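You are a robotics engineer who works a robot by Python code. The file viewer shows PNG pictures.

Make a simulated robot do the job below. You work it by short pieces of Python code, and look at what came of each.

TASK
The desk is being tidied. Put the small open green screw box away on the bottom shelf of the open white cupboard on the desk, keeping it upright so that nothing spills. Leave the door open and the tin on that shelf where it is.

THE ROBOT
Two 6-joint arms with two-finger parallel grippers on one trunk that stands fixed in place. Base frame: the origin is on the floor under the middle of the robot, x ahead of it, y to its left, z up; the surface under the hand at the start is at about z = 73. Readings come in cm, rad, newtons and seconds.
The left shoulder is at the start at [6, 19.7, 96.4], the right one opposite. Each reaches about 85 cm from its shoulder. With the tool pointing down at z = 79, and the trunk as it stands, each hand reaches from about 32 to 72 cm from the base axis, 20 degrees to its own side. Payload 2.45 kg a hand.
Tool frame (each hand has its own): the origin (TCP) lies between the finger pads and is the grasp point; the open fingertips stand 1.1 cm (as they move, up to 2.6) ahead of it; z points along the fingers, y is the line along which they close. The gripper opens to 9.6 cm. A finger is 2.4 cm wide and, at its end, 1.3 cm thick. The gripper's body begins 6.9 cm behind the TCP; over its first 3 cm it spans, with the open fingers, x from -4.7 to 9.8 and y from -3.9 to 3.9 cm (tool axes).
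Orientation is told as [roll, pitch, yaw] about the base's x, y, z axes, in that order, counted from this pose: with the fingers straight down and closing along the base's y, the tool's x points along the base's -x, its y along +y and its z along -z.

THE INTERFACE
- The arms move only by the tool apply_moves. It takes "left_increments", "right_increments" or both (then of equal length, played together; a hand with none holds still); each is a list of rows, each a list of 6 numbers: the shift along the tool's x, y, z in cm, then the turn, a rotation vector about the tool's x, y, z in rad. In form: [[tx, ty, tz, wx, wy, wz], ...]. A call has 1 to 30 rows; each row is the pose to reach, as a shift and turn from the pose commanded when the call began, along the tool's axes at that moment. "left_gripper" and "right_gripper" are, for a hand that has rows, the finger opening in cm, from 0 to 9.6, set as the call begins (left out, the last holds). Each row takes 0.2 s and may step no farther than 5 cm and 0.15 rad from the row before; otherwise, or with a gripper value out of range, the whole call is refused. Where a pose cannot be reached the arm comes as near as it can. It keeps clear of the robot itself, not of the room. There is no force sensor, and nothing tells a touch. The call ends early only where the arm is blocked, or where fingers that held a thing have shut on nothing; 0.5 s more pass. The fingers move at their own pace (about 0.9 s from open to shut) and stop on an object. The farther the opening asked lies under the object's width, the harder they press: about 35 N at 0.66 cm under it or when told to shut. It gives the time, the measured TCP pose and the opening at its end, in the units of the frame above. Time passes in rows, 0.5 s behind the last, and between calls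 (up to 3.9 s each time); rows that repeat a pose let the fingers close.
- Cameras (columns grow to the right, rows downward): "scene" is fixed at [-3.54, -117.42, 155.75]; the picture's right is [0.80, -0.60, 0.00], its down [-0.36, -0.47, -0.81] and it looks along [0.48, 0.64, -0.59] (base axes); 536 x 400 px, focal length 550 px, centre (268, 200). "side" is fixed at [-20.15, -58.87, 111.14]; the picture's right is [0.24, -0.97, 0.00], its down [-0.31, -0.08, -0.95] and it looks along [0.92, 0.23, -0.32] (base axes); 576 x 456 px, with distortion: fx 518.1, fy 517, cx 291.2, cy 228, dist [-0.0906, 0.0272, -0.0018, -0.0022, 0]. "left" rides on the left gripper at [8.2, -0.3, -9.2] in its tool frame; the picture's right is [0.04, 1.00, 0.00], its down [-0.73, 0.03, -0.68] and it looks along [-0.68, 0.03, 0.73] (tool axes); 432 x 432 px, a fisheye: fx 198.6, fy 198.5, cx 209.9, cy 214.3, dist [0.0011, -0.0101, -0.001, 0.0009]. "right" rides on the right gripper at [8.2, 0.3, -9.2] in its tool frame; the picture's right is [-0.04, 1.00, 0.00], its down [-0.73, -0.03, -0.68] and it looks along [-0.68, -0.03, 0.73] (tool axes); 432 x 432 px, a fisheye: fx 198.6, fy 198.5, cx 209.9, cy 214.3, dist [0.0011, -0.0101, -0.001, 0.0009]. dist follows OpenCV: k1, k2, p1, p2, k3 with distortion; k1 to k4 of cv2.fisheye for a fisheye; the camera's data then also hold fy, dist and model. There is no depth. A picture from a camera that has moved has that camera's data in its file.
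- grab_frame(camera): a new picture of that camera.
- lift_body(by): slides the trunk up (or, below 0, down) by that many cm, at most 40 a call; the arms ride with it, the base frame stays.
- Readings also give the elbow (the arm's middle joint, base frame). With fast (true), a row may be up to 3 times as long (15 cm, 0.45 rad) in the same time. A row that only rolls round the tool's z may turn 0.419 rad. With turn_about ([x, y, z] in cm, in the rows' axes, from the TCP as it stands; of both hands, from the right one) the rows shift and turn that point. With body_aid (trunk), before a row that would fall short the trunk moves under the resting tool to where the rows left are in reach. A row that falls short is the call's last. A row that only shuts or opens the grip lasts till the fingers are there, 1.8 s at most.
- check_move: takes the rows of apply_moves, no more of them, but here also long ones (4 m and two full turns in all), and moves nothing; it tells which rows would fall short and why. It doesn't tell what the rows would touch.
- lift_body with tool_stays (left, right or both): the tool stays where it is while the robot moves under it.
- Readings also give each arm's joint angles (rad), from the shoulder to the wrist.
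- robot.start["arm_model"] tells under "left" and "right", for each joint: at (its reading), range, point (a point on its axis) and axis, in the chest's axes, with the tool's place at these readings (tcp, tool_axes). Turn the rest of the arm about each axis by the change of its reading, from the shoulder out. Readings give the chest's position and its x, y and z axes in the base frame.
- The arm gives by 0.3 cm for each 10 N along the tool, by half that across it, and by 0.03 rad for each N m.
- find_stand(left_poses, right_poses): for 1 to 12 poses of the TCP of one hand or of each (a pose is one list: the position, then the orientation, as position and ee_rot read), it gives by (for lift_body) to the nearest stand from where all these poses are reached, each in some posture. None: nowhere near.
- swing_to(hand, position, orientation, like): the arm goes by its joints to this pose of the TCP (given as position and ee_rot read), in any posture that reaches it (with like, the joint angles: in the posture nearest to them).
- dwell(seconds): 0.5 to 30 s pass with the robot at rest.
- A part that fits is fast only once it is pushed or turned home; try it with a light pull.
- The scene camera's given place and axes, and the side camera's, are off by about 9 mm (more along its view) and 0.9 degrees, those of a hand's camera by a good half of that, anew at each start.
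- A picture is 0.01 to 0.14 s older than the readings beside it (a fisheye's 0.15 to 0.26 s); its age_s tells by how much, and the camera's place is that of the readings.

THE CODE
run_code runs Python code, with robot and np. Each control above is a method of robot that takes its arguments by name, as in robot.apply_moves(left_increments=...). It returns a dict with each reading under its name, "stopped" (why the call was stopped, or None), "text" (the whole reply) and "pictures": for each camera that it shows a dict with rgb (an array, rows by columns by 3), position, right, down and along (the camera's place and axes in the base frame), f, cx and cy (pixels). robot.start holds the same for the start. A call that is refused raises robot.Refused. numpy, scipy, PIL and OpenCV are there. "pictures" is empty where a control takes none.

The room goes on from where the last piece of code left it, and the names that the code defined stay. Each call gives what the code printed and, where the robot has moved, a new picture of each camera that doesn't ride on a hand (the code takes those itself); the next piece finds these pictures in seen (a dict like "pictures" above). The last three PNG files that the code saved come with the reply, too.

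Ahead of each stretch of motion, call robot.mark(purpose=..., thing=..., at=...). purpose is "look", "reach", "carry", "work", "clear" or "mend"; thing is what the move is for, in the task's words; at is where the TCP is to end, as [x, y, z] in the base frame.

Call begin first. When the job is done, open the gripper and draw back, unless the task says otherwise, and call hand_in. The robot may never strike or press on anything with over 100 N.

Request:
begin()

```text
The code runs in /workdir/runs/start0.
t: 0.0
left_position: [51.73, -6.43, 99.59]
left_ee_rot: [0.0, 0.0, 0.0]
left_finger_gap: 9.59
left_joint angles: [-0.632, 0.878, 0.0, 0.942, -0.281, 1.534, 0.672]
left_elbow: [28.7, 10.57, 119.88]
right_position: [37.53, -40.08, 94.51]
right_ee_rot: [0.003, 0.0, 0.0]
right_finger_gap: 9.58
right_joint angles: [0.363, 0.065, 0.0, 1.874, -0.367, 1.103, -0.213]
right_elbow: [11.08, -33.25, 126.87]
trunk travel left (down, up): [-43.9, 15.1]
chest position: [0.04, 0.03, 96.27]
chest axes: [[1.0, -0.0002, -0.0006], [0.0002, 1.0, 0.0], [0.0006, 0.0, 1.0]]
at 0 s; pictures: scene, side
```

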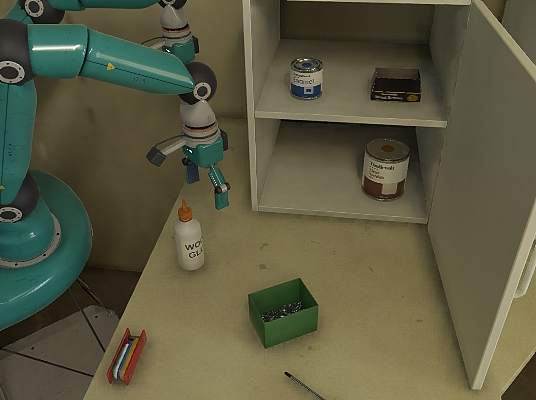

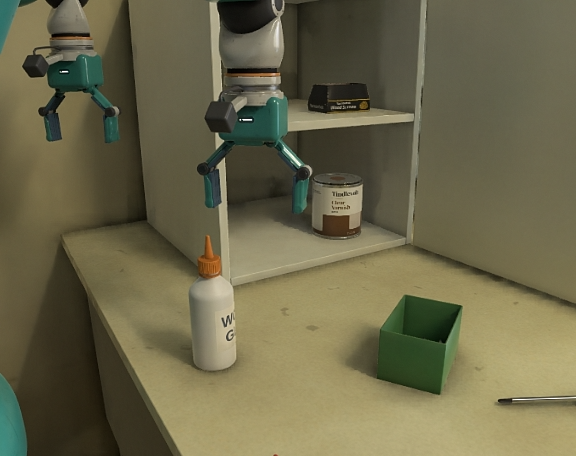

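```python
from PIL import Image
import cv2, json
print(robot.start.keys())
print(robot.start['arm_model'])
P={}
for c in ['scene','side','left','right']:
    r=robot.grab_frame(camera=c)
    p=r['pictures'][c]; P[c]=p
    print(c,{k:v for k,v in p.items() if k!='rgb'})
def big(p,name,s=2,box=None):
    im=Image.fromarray(p['rgb'])
    if box: im=im.crop(box)
    im.resize((int(im.width*s),int(im.height*s)),Image.BICUBIC).save(name)
big(P['scene'],'a.png',2.5);big(P['side'],'b.png',2.5);big(P['right'],'c.png',2.5)
```

```text
dict_keys(['stopped', 'text', 't', 'left_position', 'left_ee_rot', 'left_finger_gap', 'left_joint angles', 'left_elbow', 'right_position', 'right_ee_rot', 'right_finger_gap', 'right_joint angles', 'right_elbow', 'trunk travel left (down, up)', 'chest position', 'chest axes', 'pictures', 'arm_model'])
{'left': {'at': [-0.63129, 0.8772, 0.0, 0.94335, -0.28047, 1.53449, 0.67108], 'range': [[-2.25147, 2.25147], [-1.46608, 2.05949], [0.0, 0.0], [0.03491, 2.56563], [-2.86234, 2.86234], [-2.00713, 2.00713], [-3.00197, 3.00197]], 'point': [[5.95, 14.3, -14.7], [5.95, 19.72, 0.15], [12.18, 17.64, 7.75], [28.55, 10.6, 23.38], [36.39, 5.62, 26.46], [51.57, -6.44, 25.77], [51.57, -6.45, 18.77]], 'axis': [[-0.0005, 0.3429, 0.9394], [0.5903, 0.7584, -0.2765], [0.0, 0.0, 0.0], [0.5903, 0.7584, -0.2765], [-0.7823, 0.6219, 0.0356], [0.6223, 0.7828, 0.0], [-0.0006, 0.0004, 1.0]], 'slides': [False, False, False, False, False, False, False], 'tcp': [51.58, -6.45, 3.61], 'tool_axes': [[-1.0, 0.0005, -0.0006], [0.0005, 1.0, -0.0004], [0.0006, -0.0004, -1.0]]}, 'right': {'at': [0.3632, 0.0644, 0.0, 1.87413, -0.36739, 1.10252, -0.21223], 'range': [[-2.25147, 2.25147], [-1.46608, 2.05949], [0.0, 0.0], [0.03491, 2.56563], [-2.86234, 2.86234], [-2.00713, 2.00713], [-3.00197,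 3.00197]], 'point': [[5.95, -14.29, -14.7], [5.95, -19.72, 0.15], [6.55, -23.37, 9.49], [11.25, -32.99, 30.63], [20.41, -36.27, 29.47], [37.33, -39.92, 20.73], [37.33, -39.92, 13.73]], 'axis': [[0.0005, 0.3429, -0.9394], [0.3551, 0.8781, 0.3207], [0.0, 0.0, 0.0], [0.3551, 0.8781, 0.3207], [0.8725, -0.1882, -0.4509], [0.2109, 0.9775, 0.0002], [0.0006, 0.0, -1.0]], 'slides': [False, False, False, False, False, False, False], 'tcp': [37.34, -39.92, -1.43], 'tool_axes': [[-1.0, 0.0002, -0.0006], [0.0002, 1.0, 0.0], [0.0006, 0.0, -1.0]]}}
scene {'position': array([  -3.54, -117.42,  155.75]), 'right': array([ 0.8005, -0.5994,  0.    ]), 'down': array([-0.3556, -0.475 , -0.805 ]), 'along': array([ 0.4825,  0.6444, -0.5933]), 'f': 549.5, 'cx': 268.0, 'cy': 200.0, 'age_s': 0.04}
side {'position': array([-20.15, -58.87, 111.14]), 'right': array([ 0.2438, -0.9698,  0.    ]), 'down': array([-0.3059, -0.0769, -0.949 ]), 'along': array([ 0.9203,  0.2314, -0.3154]), 'f': 518.1, 'cx': 291.2, 'cy': 228.0, 'fy': 517.0, 'dist': array([-0.0906,  0.0272, -0.0018, -0.0022,  0.    ]), 'model': 'radial', 'age_s': 0.035}
left {'position': array([ 43.52,  -6.72, 108.87]), 'right': array([-0.0396,  0.9992, -0.0019]), 'down': array([0.7345, 0.0305, 0.678 ]), 'along': array([ 0.6774,  0.0255, -0.7351]), 'f': 198.6, 'cx': 209.9, 'cy': 214.3, 'fy': 198.5, 'dist': array([ 0.0011, -0.0101, -0.001 ,  0.0009]), 'model': 'fisheye', 'age_s': 0.161}
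right {'position': array([ 29.4 , -39.48, 103.82]), 'right': array([0.0392, 0.9993, 0.001 ]), 'down': array([ 0.7339, -0.0294,  0.6786]), 'along': array([ 0.678 , -0.0259, -0.7345]), 'f': 198.6, 'cx': 209.9, 'cy': 214.3, 'fy': 198.5, 'dist': array([ 0.0011, -0.0101, -0.001 ,  0.0009]), 'model': 'fisheye', 'age_s': 0.18}
at 0 s; pictures: a.png, b.png, c.png
```

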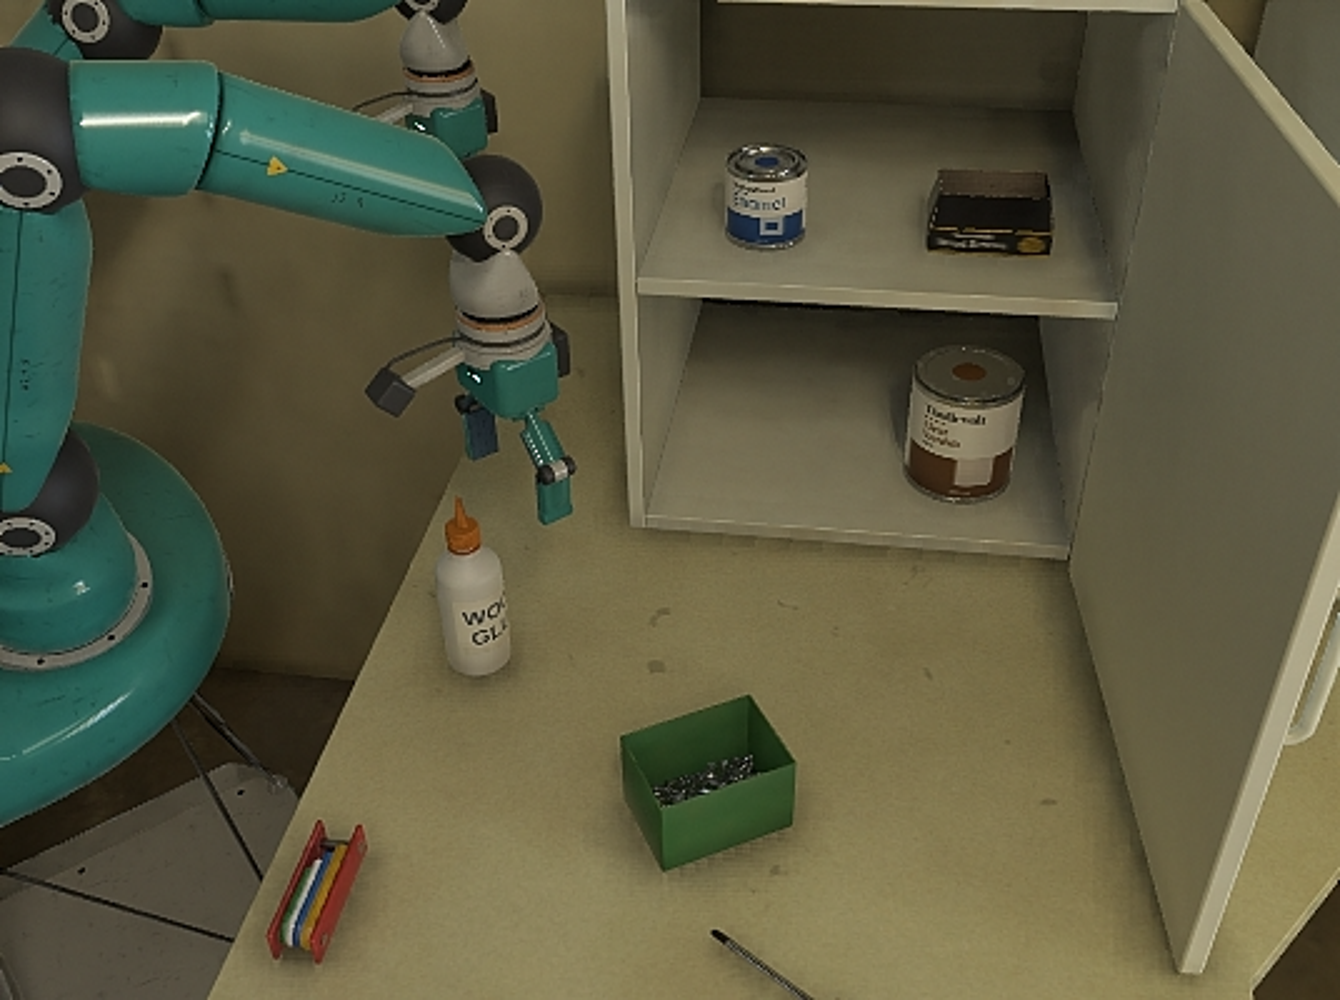

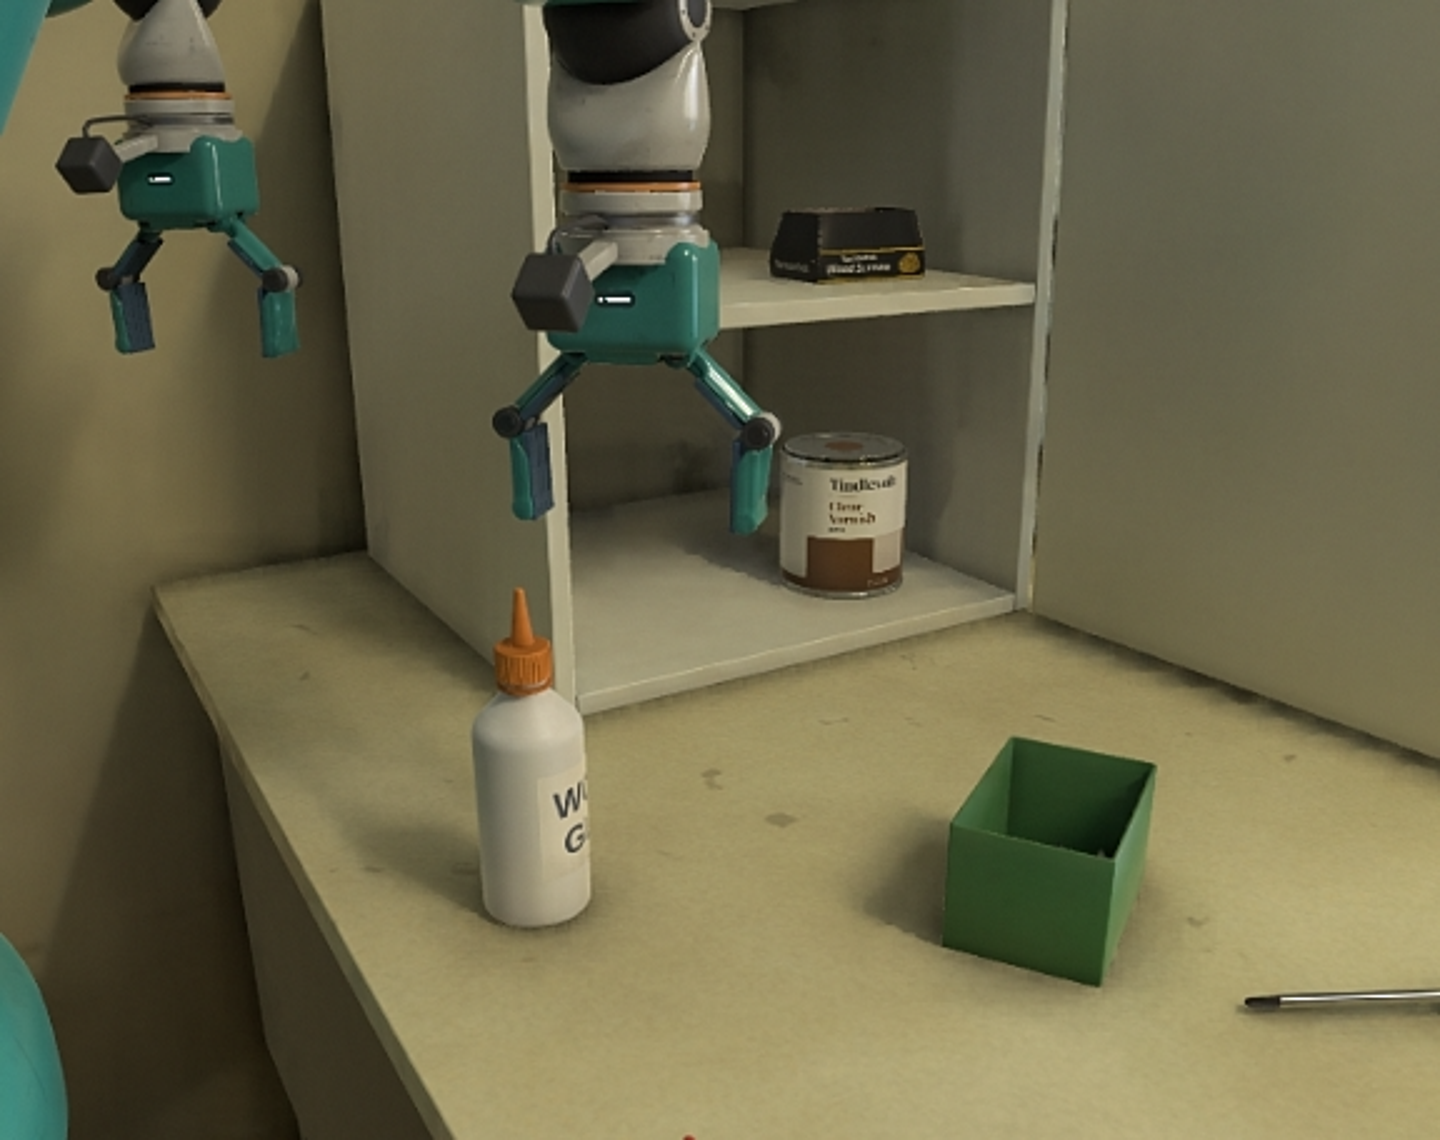

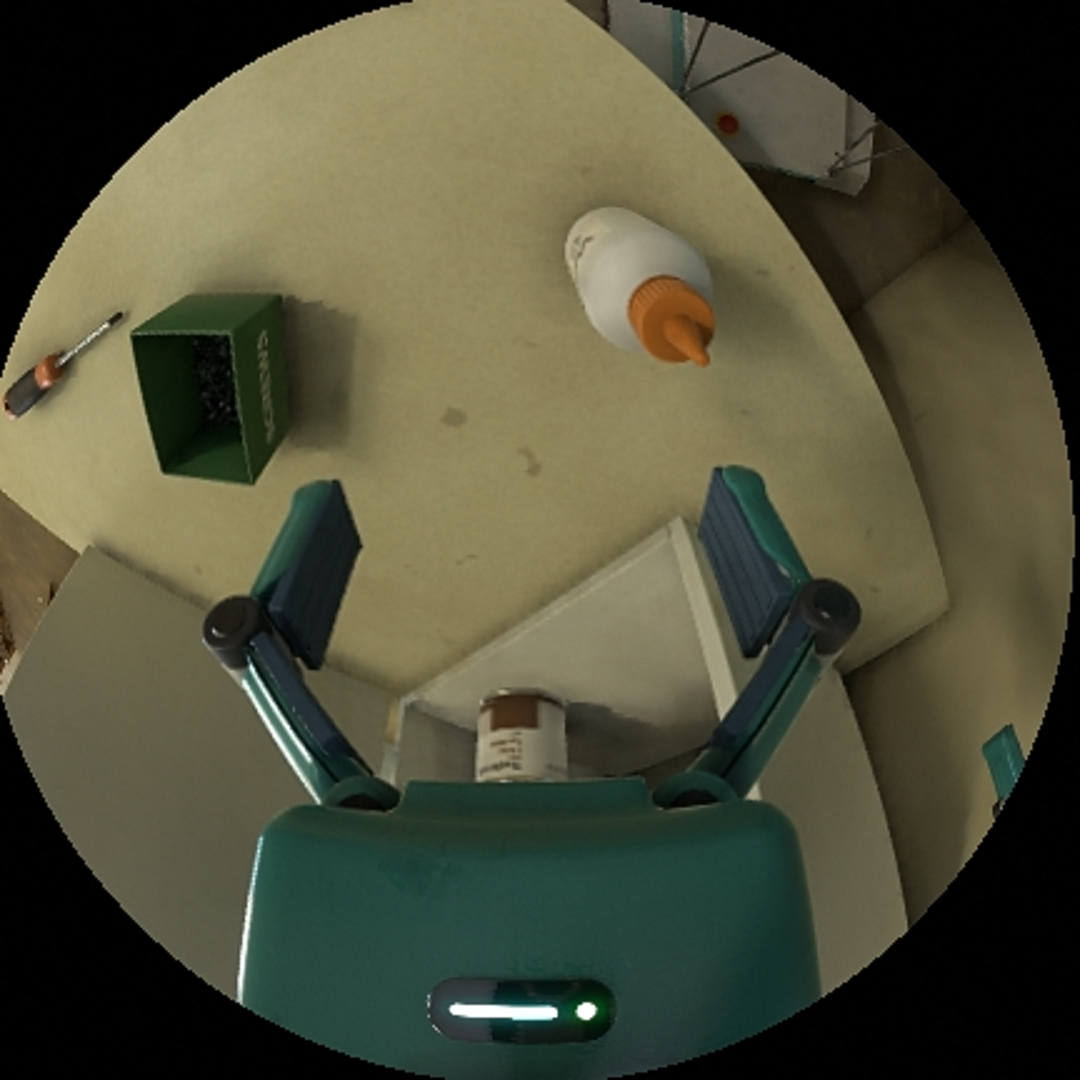

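```python
def ray(p,u,v):
    K=np.array([[p['f'],0,p['cx']],[0,p.get('fy',p['f']),p['cy']],[0,0,1.]])
    pt=np.array([[[u,v]]],float)
    if p.get('model')=='fisheye':
        xd=(u-p['cx'])/p['f']; yd=(v-p['cy'])/p['fy']; rd=np.hypot(xd,yd); k=p['dist']; th=rd
        for _ in range(30): th=rd/(1+k[0]*th**2+k[1]*th**4+k[2]*th**6+k[3]*th**8)
        d=np.array([np.sin(th)*xd/rd,np.sin(th)*yd/rd,np.cos(th)])
    elif 'dist' in p:
        x,y=cv2.undistortPoints(pt,K,np.array(p['dist']))[0,0]; d=np.array([x,y,1])
    else: d=np.array([(u-p['cx'])/p['f'],(v-p['cy'])/p['f'],1])
    d=d[0]*np.array(p['right'])+d[1]*np.array(p['down'])+d[2]*np.array(p['along'])
    return np.array(p['position'],float),d/np.linalg.norm(d)
def proj(p,X):
    X=np.atleast_2d(np.array(X,float))-p['position']
    c=np.stack([X@p['right'],X@p['down'],X@p['along']],1)
    if p.get('model')=='fisheye':
        r=np.hypot(c[:,0],c[:,1]); th=np.arctan2(r,c[:,2]);k=p['dist']
        td=th*(1+k[0]*th**2+k[1]*th**4+k[2]*th**6+k[3]*th**8)
        x=c[:,0]/r*td;y=c[:,1]/r*td
    else:
        x=c[:,0]/c[:,2];y=c[:,1]/c[:,2]
        if 'dist' in p:
            k1,k2,p1,p2,k3=p['dist'];r2=x*x+y*y;f=1+k1*r2+k2*r2**2+k3*r2**3
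            x,y=x*f+2*p1*x*y+p2*(r2+2*x*x),y*f+p1*(r2+2*y*y)+2*p2*x*y
    return np.stack([p['cx']+p['f']*x,p['cy']+p.get('fy',p['f'])*y],1)
def onz(p,u,v,z):
    o,d=ray(p,u,v); return o+d*(z-o[2])/d[2]
def tri(obs):
    A=np.zeros((3,3));b=np.zeros(3)
    for p,u,v in obs:
        o,d=ray(p,u,v);M=np.eye(3)-np.outer(d,d);A+=M;b+=M@o
    X=np.linalg.solve(A,b)
    return X,[np.round(proj(p,X)[0]-[u,v],1).tolist() for p,u,v in obs]
from PIL import ImageDraw
def crop(p,name,box,s=8,step=10,pts=None,gamma=1.0):
    rgb=(255*(p['rgb']/255.)**gamma).astype(np.uint8)
    im=Image.fromarray(rgb).crop(box); im=im.resize((int(im.width*s),int(im.height*s)),Image.BICUBIC)
    d=ImageDraw.Draw(im)
    for x in range(-(-box[0]//step)*step,box[2],step):
        X=(x-box[0]+.5)*s; d.line([(X,0),(X,8)],fill='yellow'); d.text((X+2,8),str(x),fill='yellow')
    for y in range(-(-box[1]//step)*step,box[3],step):
        Y=(y-box[1]+.5)*s; d.line([(0,Y),(8,Y)],fill='yellow'); d.text((10,Y-4),str(y),fill='yellow')
    if pts is not None:
        for u,v in pts:
            X=(u-box[0]+.5)*s;Y=(v-box[1]+.5)*s; d.ellipse([X-3,Y-3,X+3,Y+3],outline='red')
    im.save(name)
crop(P['scene'],'a.png',(235,265,335,360),10,gamma=.7)
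crop(P['side'],'b.png',(365,285,475,405),9,gamma=.7)
crop(P['right'],'c.png',(40,105,130,205),10,gamma=.7)
```

```text
at 0 s; pictures: a.png, b.png, c.png
```

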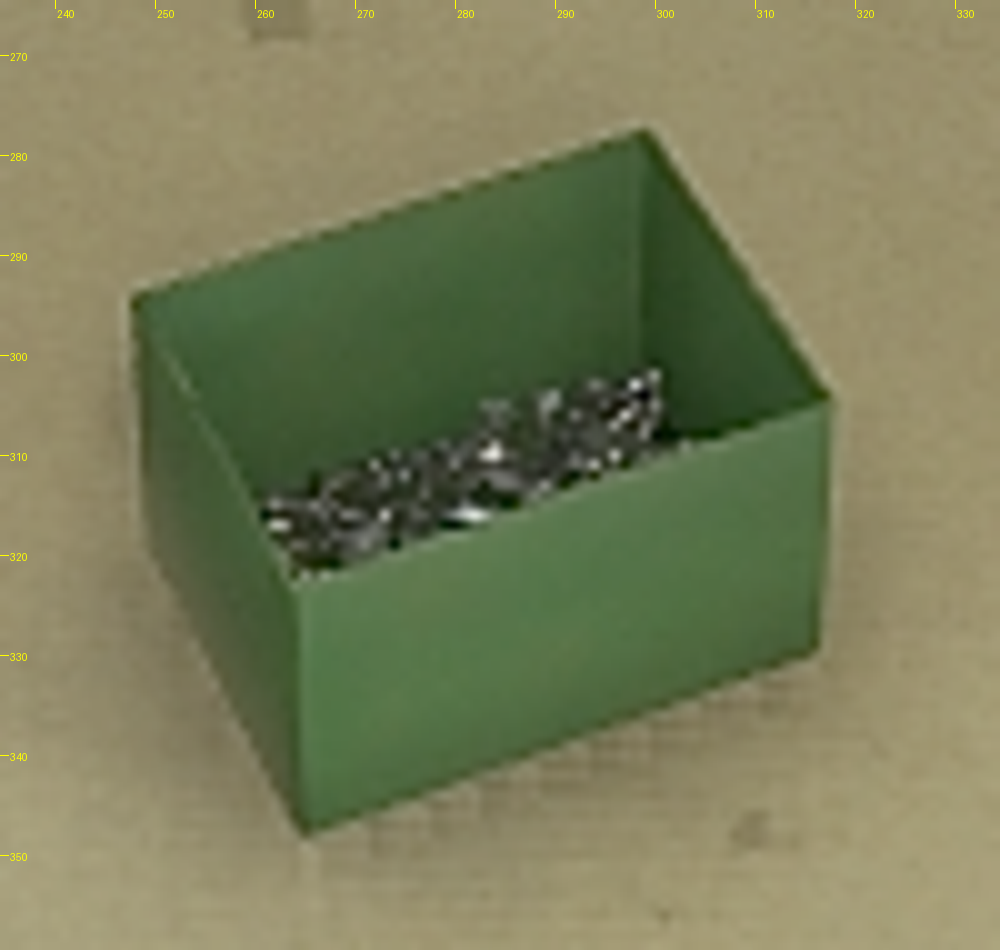

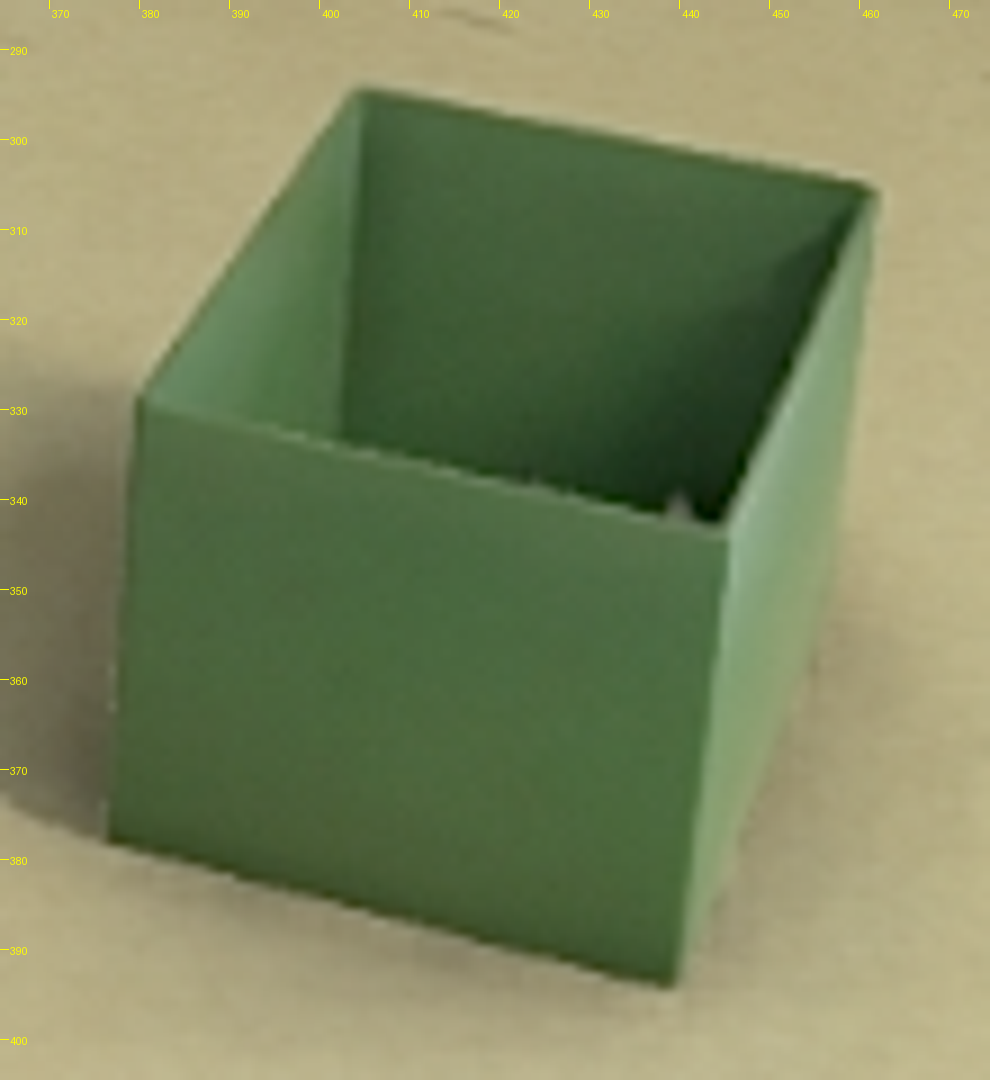

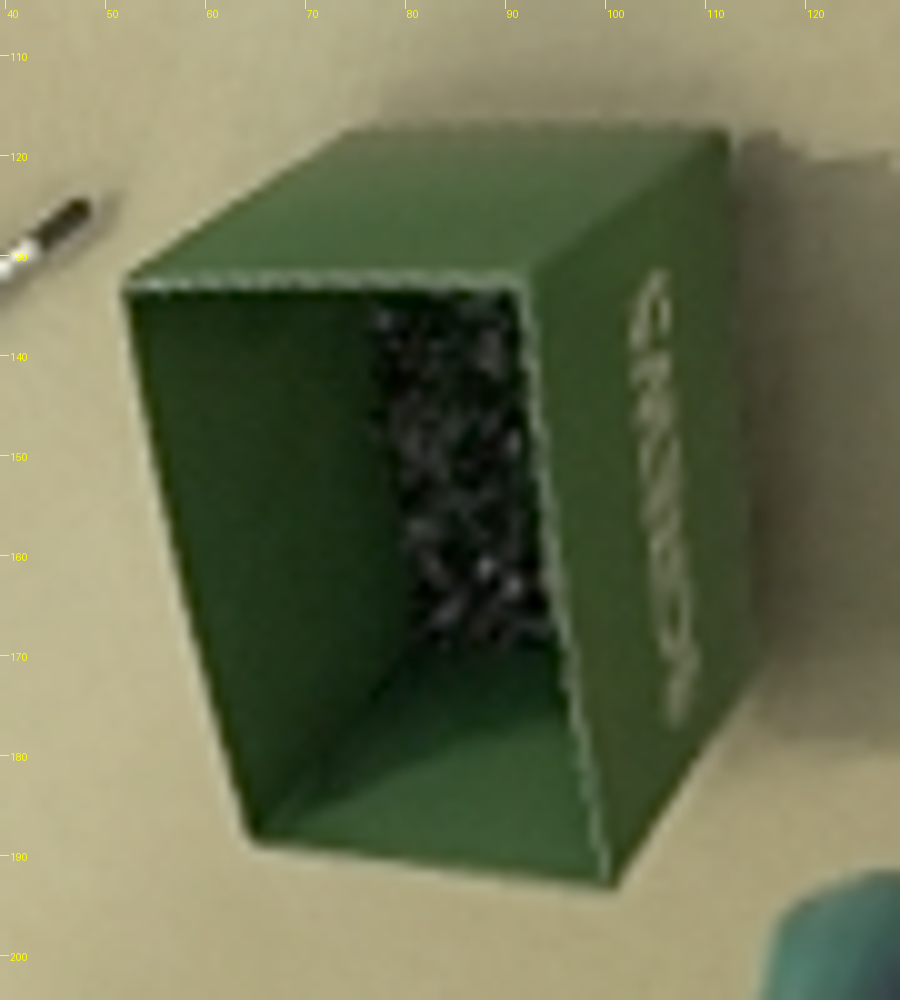

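```python
crop(P['scene'],'a.png',(235,0,490,240),5,20,gamma=.8)
crop(P['side'],'b.png',(190,80,440,300),5,20,gamma=.8)
big(P['left'],'c.png',2.5)
```

```text
at 0 s; pictures: a.png, b.png, c.png
```

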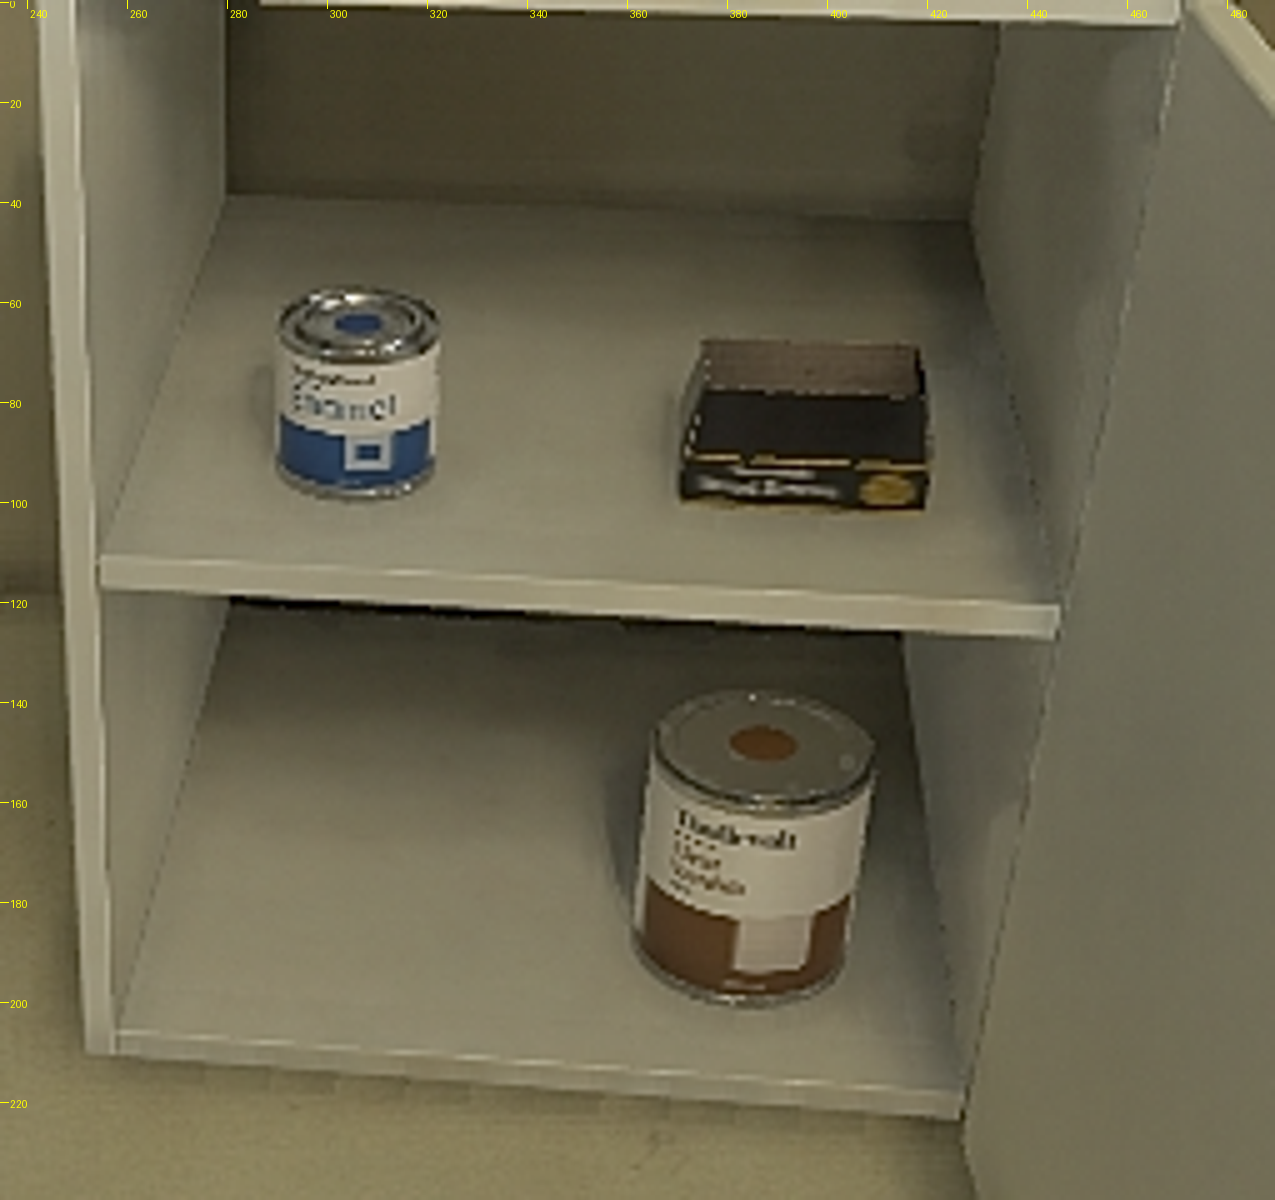

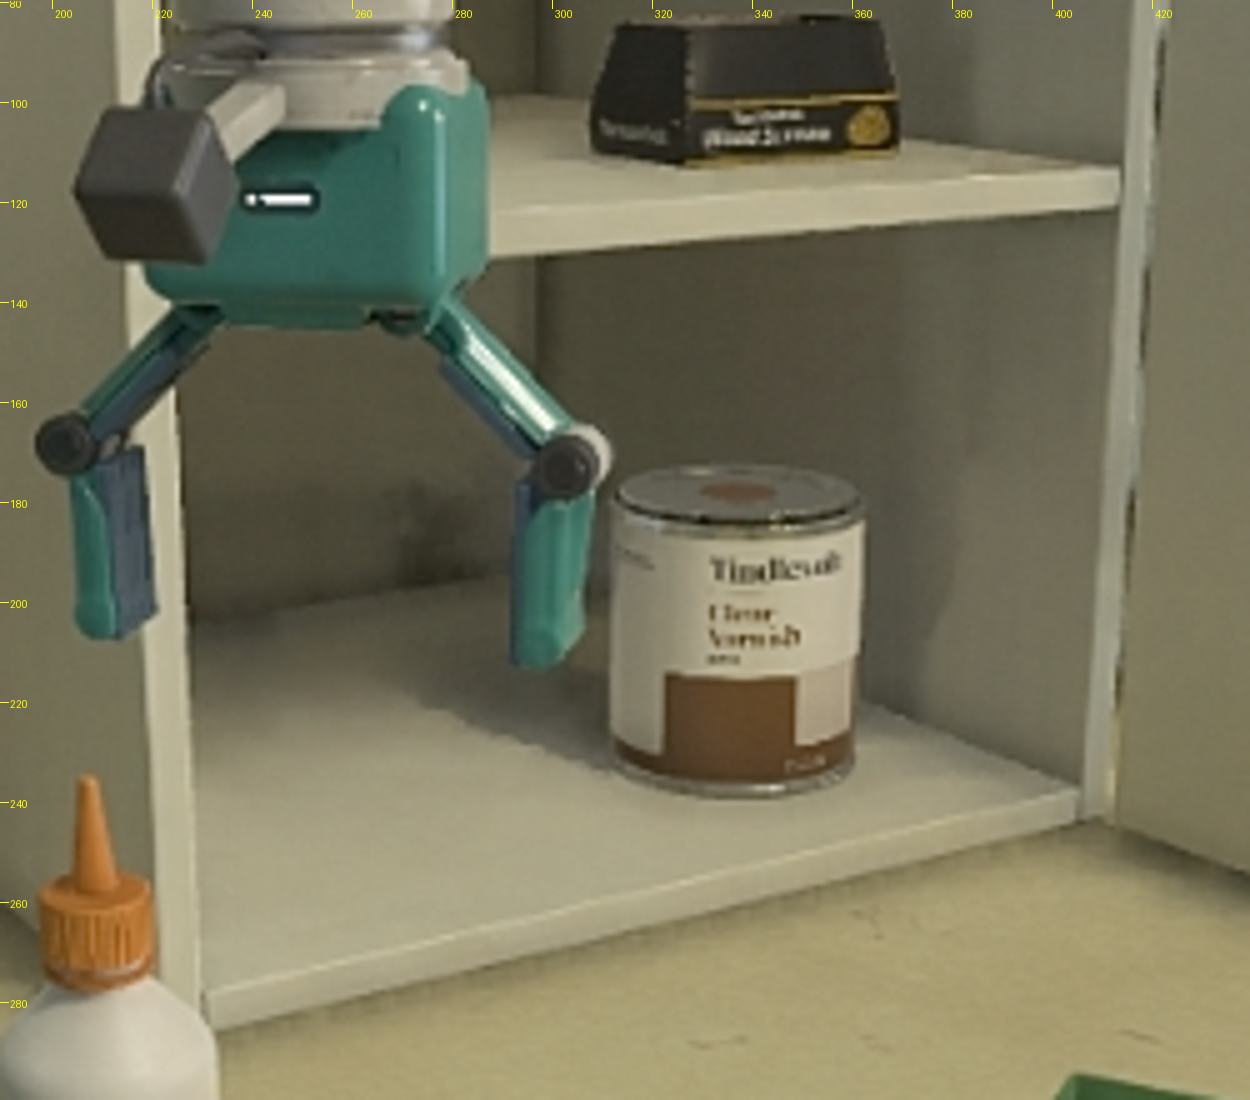

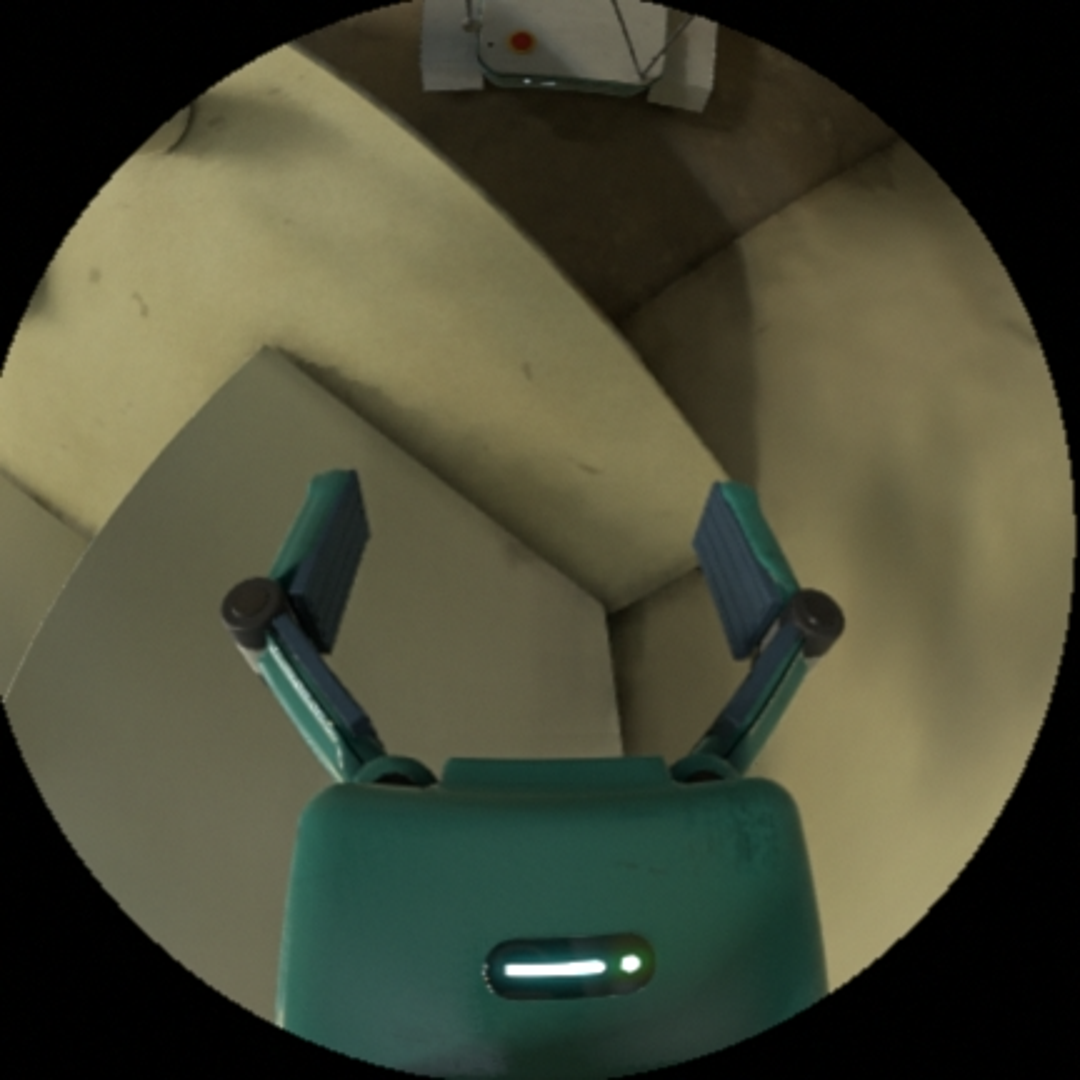

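```python
from scipy.optimize import least_squares
from scipy.spatial.transform import Rotation as Rot
def q(u,v): return (u/2.5-.5,v/2.5-.5)
OBS={
'A':dict(scene=(247.5,294),side=(379.7,328.7),right=(92.3,132.3)),
'B':dict(scene=(264.3,322.5),side=(445.5,343.5),right=(51.7,133)),
'C':dict(scene=(317.7,304.3),side=(462.3,305.3),right=(64.5,188.7)),
'D':dict(scene=(299.2,277),side=(404.2,294),right=(101,193.5)),
'A0':dict(scene=(249.5,319.5),side=(376.3,378),right=(112.5,117.3)),
'B0':dict(scene=(265,348.3),side=(439.7,394.5),right=(74.5,117.3)),
'shL':dict(scene=(257.7,205.5),side=(230.5,278.5),right=q(668,527)),
'shR':dict(scene=(426.3,218),side=(405.5,237.5),right=q(412,699)),
'glue':dict(scene=q(458,497),side=(206.8,234.5),right=q(706,362)),
'stain':dict(scene=q(656,666),side=q(780,820),right=q(454,417),left=q(95,275)),
'sd':dict(scene=q(712,932),side=q(1245,1003),right=(48.5,125)),
'tin':dict(scene=(387,148.3),side=(337,177.8)),
'upR':dict(scene=(446.3,120.5),side=(413.3,113.5)),
'upRb':dict(scene=(445.5,127),side=(413.3,121)),
'cupFL':dict(scene=(251.7,210),right=q(680,516),left=q(268,346)),
'cupBL':dict(side=q(368,552),right=q(842,675),left=q(609,613)),
'deskc':dict(side=q(154,588),right=q(948,608)),
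}
def adj(p,x):
    R=Rot.from_rotvec(x[3:]).as_matrix(); n=dict(p)
    n['position']=p['position']+x[:3]
    for k in ['right','down','along']: n[k]=R@p[k]
    return n
def bundle(P,OBS,sig,extra=None):
    cams=list(sig); names=list(OBS)
    X0=[tri([(P[c],*uv) for c,uv in OBS[n].items()])[0] for n in names]
    def unpack(x):
        return {c:adj(P[c],x[6*i:6*i+6]) for i,c in enumerate(cams)},dict(zip(names,x[6*len(cams):].reshape(-1,3)))
    def f(x):
        C,X=unpack(x);r=[]
        for i,c in enumerate(cams): r+=list(x[6*i:6*i+3]/sig[c][0])+list(x[6*i+3:6*i+6]/sig[c][1])
        for n in names:
            for c,uv in OBS[n].items(): r+=list((proj(C[c],X[n])[0]-uv)/0.6)
        if extra: r+=extra(X)
        return np.array(r)
    s=least_squares(f,np.r_[np.zeros(6*len(cams)),np.ravel(X0)],loss='soft_l1',f_scale=2)
    C,X=unpack(s.x)
    for i,c in enumerate(cams): print(c,s.x[6*i:6*i+3].round(2),np.degrees(s.x[6*i+3:6*i+6]).round(2))
    for n in names: print(n,X[n].round(2),[(proj(C[c],X[n])[0]-uv).round(1).tolist() for c,uv in OBS[n].items()])
    return C,X
def extra(X):
    zs=np.array([X[n][2] for n in ['A0','B0','stain','cupFL','cupBL','deskc']]); zt=np.array([X[n][2] for n in 'ABCD'])
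    return list((zs-zs.mean())/.1)+list((zt-zt.mean())/.05)+[(X['shL'][2]-X['shR'][2])/.1]+list((X['A']-X['A0'])[:2]/.1)+list((X['B']-X['B0'])[:2]/.1)
sig=dict(scene=(.7,.011),side=(.7,.011),right=(.35,.006),left=(.35,.006))
C,X=bundle(P,OBS,sig,extra)
for a,b in ['AB','BC','CD','DA',('shL','shR'),('cupFL','cupBL')]:
    d=X[b]-X[a];print(a,b,np.linalg.norm(d).round(2),np.degrees(np.arctan2(d[1],d[0])).round(1))
```

```text
scene [0.02 0.08 0.33] [0.44 0.99 0.2 ]
side [ 0.25  0.05 -0.29] [ 0.23  0.03 -0.11]
right [-0.04 -0.06 -0.13] [ 0.09 -0.63 -0.18]
left [-0.03  0.03  0.12] [ 0.1  -0.1   0.12]
A [ 35.73 -55.77  79.88] [[0.3, -0.2], [0.0, 0.1], [0.0, -0.1]]
B [ 33.98 -63.42  79.88] [[-0.0, 0.6], [-0.1, -0.2], [-0.1, -0.1]]
C [ 44.42 -65.89  79.88] [[0.1, 0.3], [-0.1, -0.2], [-0.0, -0.1]]
D [ 46.25 -58.24  79.87] [[-0.0, 0.0], [0.1, -0.2], [0.0, -0.1]]
A0 [ 35.75 -55.78  72.84] [[-0.2, -0.7], [0.3, 0.2], [0.0, -0.1]]
B0 [ 33.94 -63.45  72.88] [[0.1, 0.1], [-0.1, 0.0], [0.2, 0.2]]
shL [ 57.16 -28.7   74.33] [[-0.6, 0.9], [0.3, 0.6], [0.6, 2.5]]
shR [ 86.09 -57.1   74.3 ] [[0.0, 0.2], [-0.8, 0.2], [-1.4, 1.7]]
glue [ 35.03 -34.44  90.39] [[-0.2, -0.6], [-0.5, 0.2], [-0.4, 0.1]]
stain [ 46.48 -45.24  72.88] [[-0.1, 0.3], [0.3, -0.2], [0.2, -0.1], [0.2, -0.0]]
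sd [ 33.39 -70.01  73.38] [[0.1, -0.3], [0.2, 0.0], [0.2, -0.3]]
tin [ 86.55 -42.2   86.39] [[-0.1, -0.2], [0.1, 0.2]]
upR [ 86.24 -57.2  100.32] [[0.0, 0.0], [-0.0, -0.0]]
upRb [ 86.25 -57.29  98.84] [[-0.0, -0.0], [0.0, 0.0]]
cupFL [ 56.51 -27.41  72.83] [[0.5, -0.2], [0.5, -0.4], [-0.4, 0.0]]
cupBL [88.72  5.05 72.88] [[-0.1, -0.0], [-0.8, -0.4], [0.3, 0.1]]
deskc [74.84 19.34 72.8 ] [[0.3, -0.8], [0.5, -0.8]]
A B 7.85 -102.9
B C 10.73 -13.3
C D 7.87 76.5
D A 10.81 166.8
shL shR 40.54 -44.5
cupFL cupBL 45.73 45.2
at 0 s; pictures: none, as the robot has not moved
```

```python
zd=72.86
for n,uv in dict(door1=(1178,972),door2=(1202,974),hinge=(1069,570),red1=(275,960),red2=(318,964),red3=(366,850),glueb=(480,655)).items(): print(n,onz(C['scene'],*q(*uv),zd).round(1))
print('red tip',tri([(C['scene'],*q(361,824)),(C['side'],*q(689,1136))]))
print('cam cube',tri([(C['scene'],*q(390,392)),(C['side'],*q(552,292))]))
print('wrist',tri([(C['scene'],*q(495,205)),(C['side'],*q(628,10))]))
AM=robot.start['arm_model']['right']; chest=np.array(robot.start['chest position'])
R0=np.diag([-1.,1,-1])
def fk(qq):
    R=np.eye(3);t=np.zeros(3);pts=[]
    for i in range(7):
        p=np.array(AM['point'][i]);a=np.array(AM['axis'][i]);pts.append(R@p+t+chest)
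        Ri=Rot.from_rotvec(a*(qq[i]-AM['at'][i])).as_matrix()
        t=R@(p-Ri@p)+t;R=R@Ri
    return R@np.array(AM['tcp'])+t+chest,R@np.array(AM['tool_axes']).T,np.array(pts)
def ik(p,R,q0):
    idx=[0,1,3,4,5,6]
    def f(x):
        qq=np.zeros(7);qq[idx]=x;a,b,_=fk(qq)
        return np.r_[a-p,20*Rot.from_matrix(b@R.T).as_rotvec()]
    s=least_squares(f,np.array(q0)[idx]);qq=np.zeros(7);qq[idx]=s.x
    return qq,np.linalg.norm(s.fun)
def ori(tilt,yaw): return Rot.from_euler('xyz',[0,-np.radians(tilt),np.radians(yaw)]).as_matrix()@R0
bc=np.mean([X[n] for n in 'ABCD'],0);print(bc)
eu=(X['shR']-X['shL']);eu[2]=0;eu/=np.linalg.norm(eu);ed=np.array([-eu[1],eu[0],0])
def cup(u,d,z): r=X['shL']+u*eu+d*ed; r[2]=z; return r
def tocup(p): return np.array([(p-X['shL'])@eu,(p-X['shL'])@ed,p[2]])
print('tin',tocup(X['tin']))
np.set_printoptions(suppress=True,precision=2,linewidth=160)
T=50
g=np.array([bc[0],bc[1],78.9])
keys=[(np.array([37.53,-40.08,94.51]),0,0),(g-8*ori(T,-13.2)[:,2],T,-13.2),(g,T,-13.2),(g+[0,0,4],T,-13.2),(cup(12.5,-8,82.5),T,40),(cup(12.5,10,82),T,40)]
qq=AM['at']
for a,b in zip(keys,keys[1:]):
    for s in np.linspace(0,1,6)[1:]:
        p=a[0]*(1-s)+b[0]*s;R=ori(a[1]*(1-s)+b[1]*s,a[2]*(1-s)+b[2]*s)
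        qq,e=ik(p,R,qq);pts=fk(qq)[2]
        print(p,qq,round(e,2),'elb',pts[3],'wr',pts[5])
    print()
crop(P['side'],'a.png',(185,0,325,225),5,10,gamma=.8)
crop(P['scene'],'b.png',(135,55,245,220),7,10,gamma=.8)
```

```text
door1 [ 57.1 -91.8  72.9]
door2 [ 58.3 -92.9  72.9]
hinge [ 85.1 -58.5  72.9]
red1 [  7.7 -52.9  72.9]
red2 [ 10.  -55.   72.9]
red3 [ 17.2 -48.   72.9]
glueb [ 35.1 -34.5  72.9]
red tip (array([ 17.29738379, -47.82733408,  75.5613368 ]), [[-0.0, 0.2], [-0.3, -0.5]])
cam cube (array([ 28.63292865, -39.51544681, 105.29690489]), [[-0.1, -0.2], [0.2, 0.3]])
wrist (array([ 38.25066925, -39.78182777, 116.65035395]), [[-0.0, -0.1], [0.0, 0.0]])
[ 40.09381744 -60.83186278  79.87860573]
tin [30.42723167 10.94972011 86.38599733]
[ 36.85 -43.95  92.42] [ 0.55  0.02  0.    1.97 -0.28  0.83 -0.38] 0.0 elb [  9.55 -33.19 127.05] wr [ 33.01 -43.77 114.24]
[ 36.17 -47.82  90.32] [ 0.74  0.01  0.    2.05 -0.06  0.57 -0.67] 0.0 elb [  8.8  -33.59 126.95] wr [ 28.62 -47.13 111.15]
[ 35.49 -51.69  88.23] [ 0.93  0.05  0.    2.1   0.48  0.4  -1.27] 0.0 elb [  9.03 -34.96 126.27] wr [ 24.51 -50.17 107.42]
[ 34.81 -55.56  86.14] [ 1.1   0.14  0.    2.11  1.22  0.43 -2.07] 0.0 elb [  9.62 -37.6  124.69] wr [ 20.8  -52.96 103.11]
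[ 34.13 -59.43  84.04] [ 1.23  0.26  0.    2.08  1.63  0.61 -2.53] 0.0 elb [  9.99 -41.21 122.  ] wr [ 17.6  -55.56  98.28]

[ 35.32 -59.71  83.01] [ 1.21  0.3   0.    2.05  1.68  0.6  -2.56] 0.0 elb [ 10.73 -42.04 121.15] wr [ 18.79 -55.84  97.26]
[ 36.51 -59.99  81.99] [ 1.18  0.34  0.    2.03  1.72  0.58 -2.59] 0.0 elb [ 11.51 -42.81 120.25] wr [ 19.98 -56.12  96.23]
[ 37.71 -60.27  80.96] [ 1.16  0.39  0.    2.    1.75  0.57 -2.61] 0.0 elb [ 12.31 -43.54 119.32] wr [ 21.18 -56.4   95.2 ]
[ 38.9  -60.55  79.93] [ 1.14  0.43  0.    1.96  1.79  0.56 -2.63] 0.0 elb [ 13.13 -44.2  118.36] wr [ 22.37 -56.68  94.17]
[ 40.09 -60.83  78.9 ] [ 1.12  0.47  0.    1.93  1.82  0.54 -2.65] 0.0 elb [ 13.96 -44.81 117.36] wr [ 23.56 -56.96  93.14]

[ 40.09 -60.83  79.7 ] [ 1.11  0.45  0.    1.93  1.79  0.54 -2.62] 0.0 elb [ 13.76 -44.43 117.88] wr [ 23.56 -56.96  93.94]
[ 40.09 -60.83  80.5 ] [ 1.11  0.43  0.    1.93  1.76  0.53 -2.59] 0.0 elb [ 13.56 -44.05 118.39] wr [ 23.56 -56.96  94.74]
[ 40.09 -60.83  81.3 ] [ 1.11  0.41  0.    1.94  1.74  0.53 -2.55] 0.0 elb [ 13.35 -43.66 118.88] wr [ 23.56 -56.96  95.54]
[ 40.09 -60.83  82.1 ] [ 1.11  0.39  0.    1.94  1.71  0.52 -2.51] 0.0 elb [ 13.14 -43.26 119.36] wr [ 23.56 -56.96  96.34]
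[ 40.09 -60.83  82.9 ] [ 1.1   0.37  0.    1.94  1.68  0.52 -2.48] 0.0 elb [ 12.93 -42.87 119.82] wr [ 23.56 -56.96  97.14]

[ 44.17 -57.3   82.82] [ 1.02  0.41  0.    1.88  1.49  0.55 -2.38] 0.0 elb [ 14.69 -42.99 119.1 ] wr [ 27.21 -56.54  97.06]
[ 48.25 -53.76  82.74] [ 0.93  0.47  0.    1.79  1.3   0.59 -2.27] 0.0 elb [ 16.87 -43.09 118.04] wr [ 31.44 -56.15  96.98]
[ 52.32 -50.23  82.66] [ 0.84  0.54  0.    1.67  1.11  0.65 -2.15] 0.0 elb [ 19.5  -43.04 116.55] wr [ 36.25 -55.68  96.9 ]
[ 56.4  -46.7   82.58] [ 0.75  0.63  0.    1.51  0.94  0.75 -2.03] 0.0 elb [ 22.6  -42.71 114.52] wr [ 41.61 -55.02  96.82]
[ 60.48 -43.16  82.5 ] [ 0.66  0.76  0.    1.29  0.79  0.88 -1.93] 0.0 elb [ 26.14 -41.91 111.69] wr [ 47.48 -54.08  96.74]

[ 63.   -40.59  82.4 ] [ 0.6   0.79  0.    1.26  0.79  0.84 -1.88] 0.0 elb [ 27.69 -40.74 111.22] wr [ 50.   -51.51  96.64]
[ 65.52 -38.02  82.3 ] [ 0.53  0.83  0.    1.22  0.78  0.8  -1.83] 0.0 elb [ 29.28 -39.47 110.55] wr [ 52.52 -48.94  96.54]
[ 68.04 -35.46  82.2 ] [ 0.47  0.88  0.    1.16  0.76  0.78 -1.76] 0.0 elb [ 30.9  -38.06 109.65] wr [ 55.04 -46.37  96.44]
[ 70.57 -32.89  82.1 ] [ 0.41  0.93  0.    1.08  0.73  0.76 -1.68] 0.0 elb [ 32.54 -36.51 108.47] wr [ 57.57 -43.8   96.34]
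[ 73.09 -30.32  82.  ] [ 0.36  1.    0.    0.97  0.68  0.76 -1.59] 0.0 elb [ 34.19 -34.78 106.92] wr [ 60.09 -41.23  96.24]
at 0 s; pictures: a.png, b.png
```

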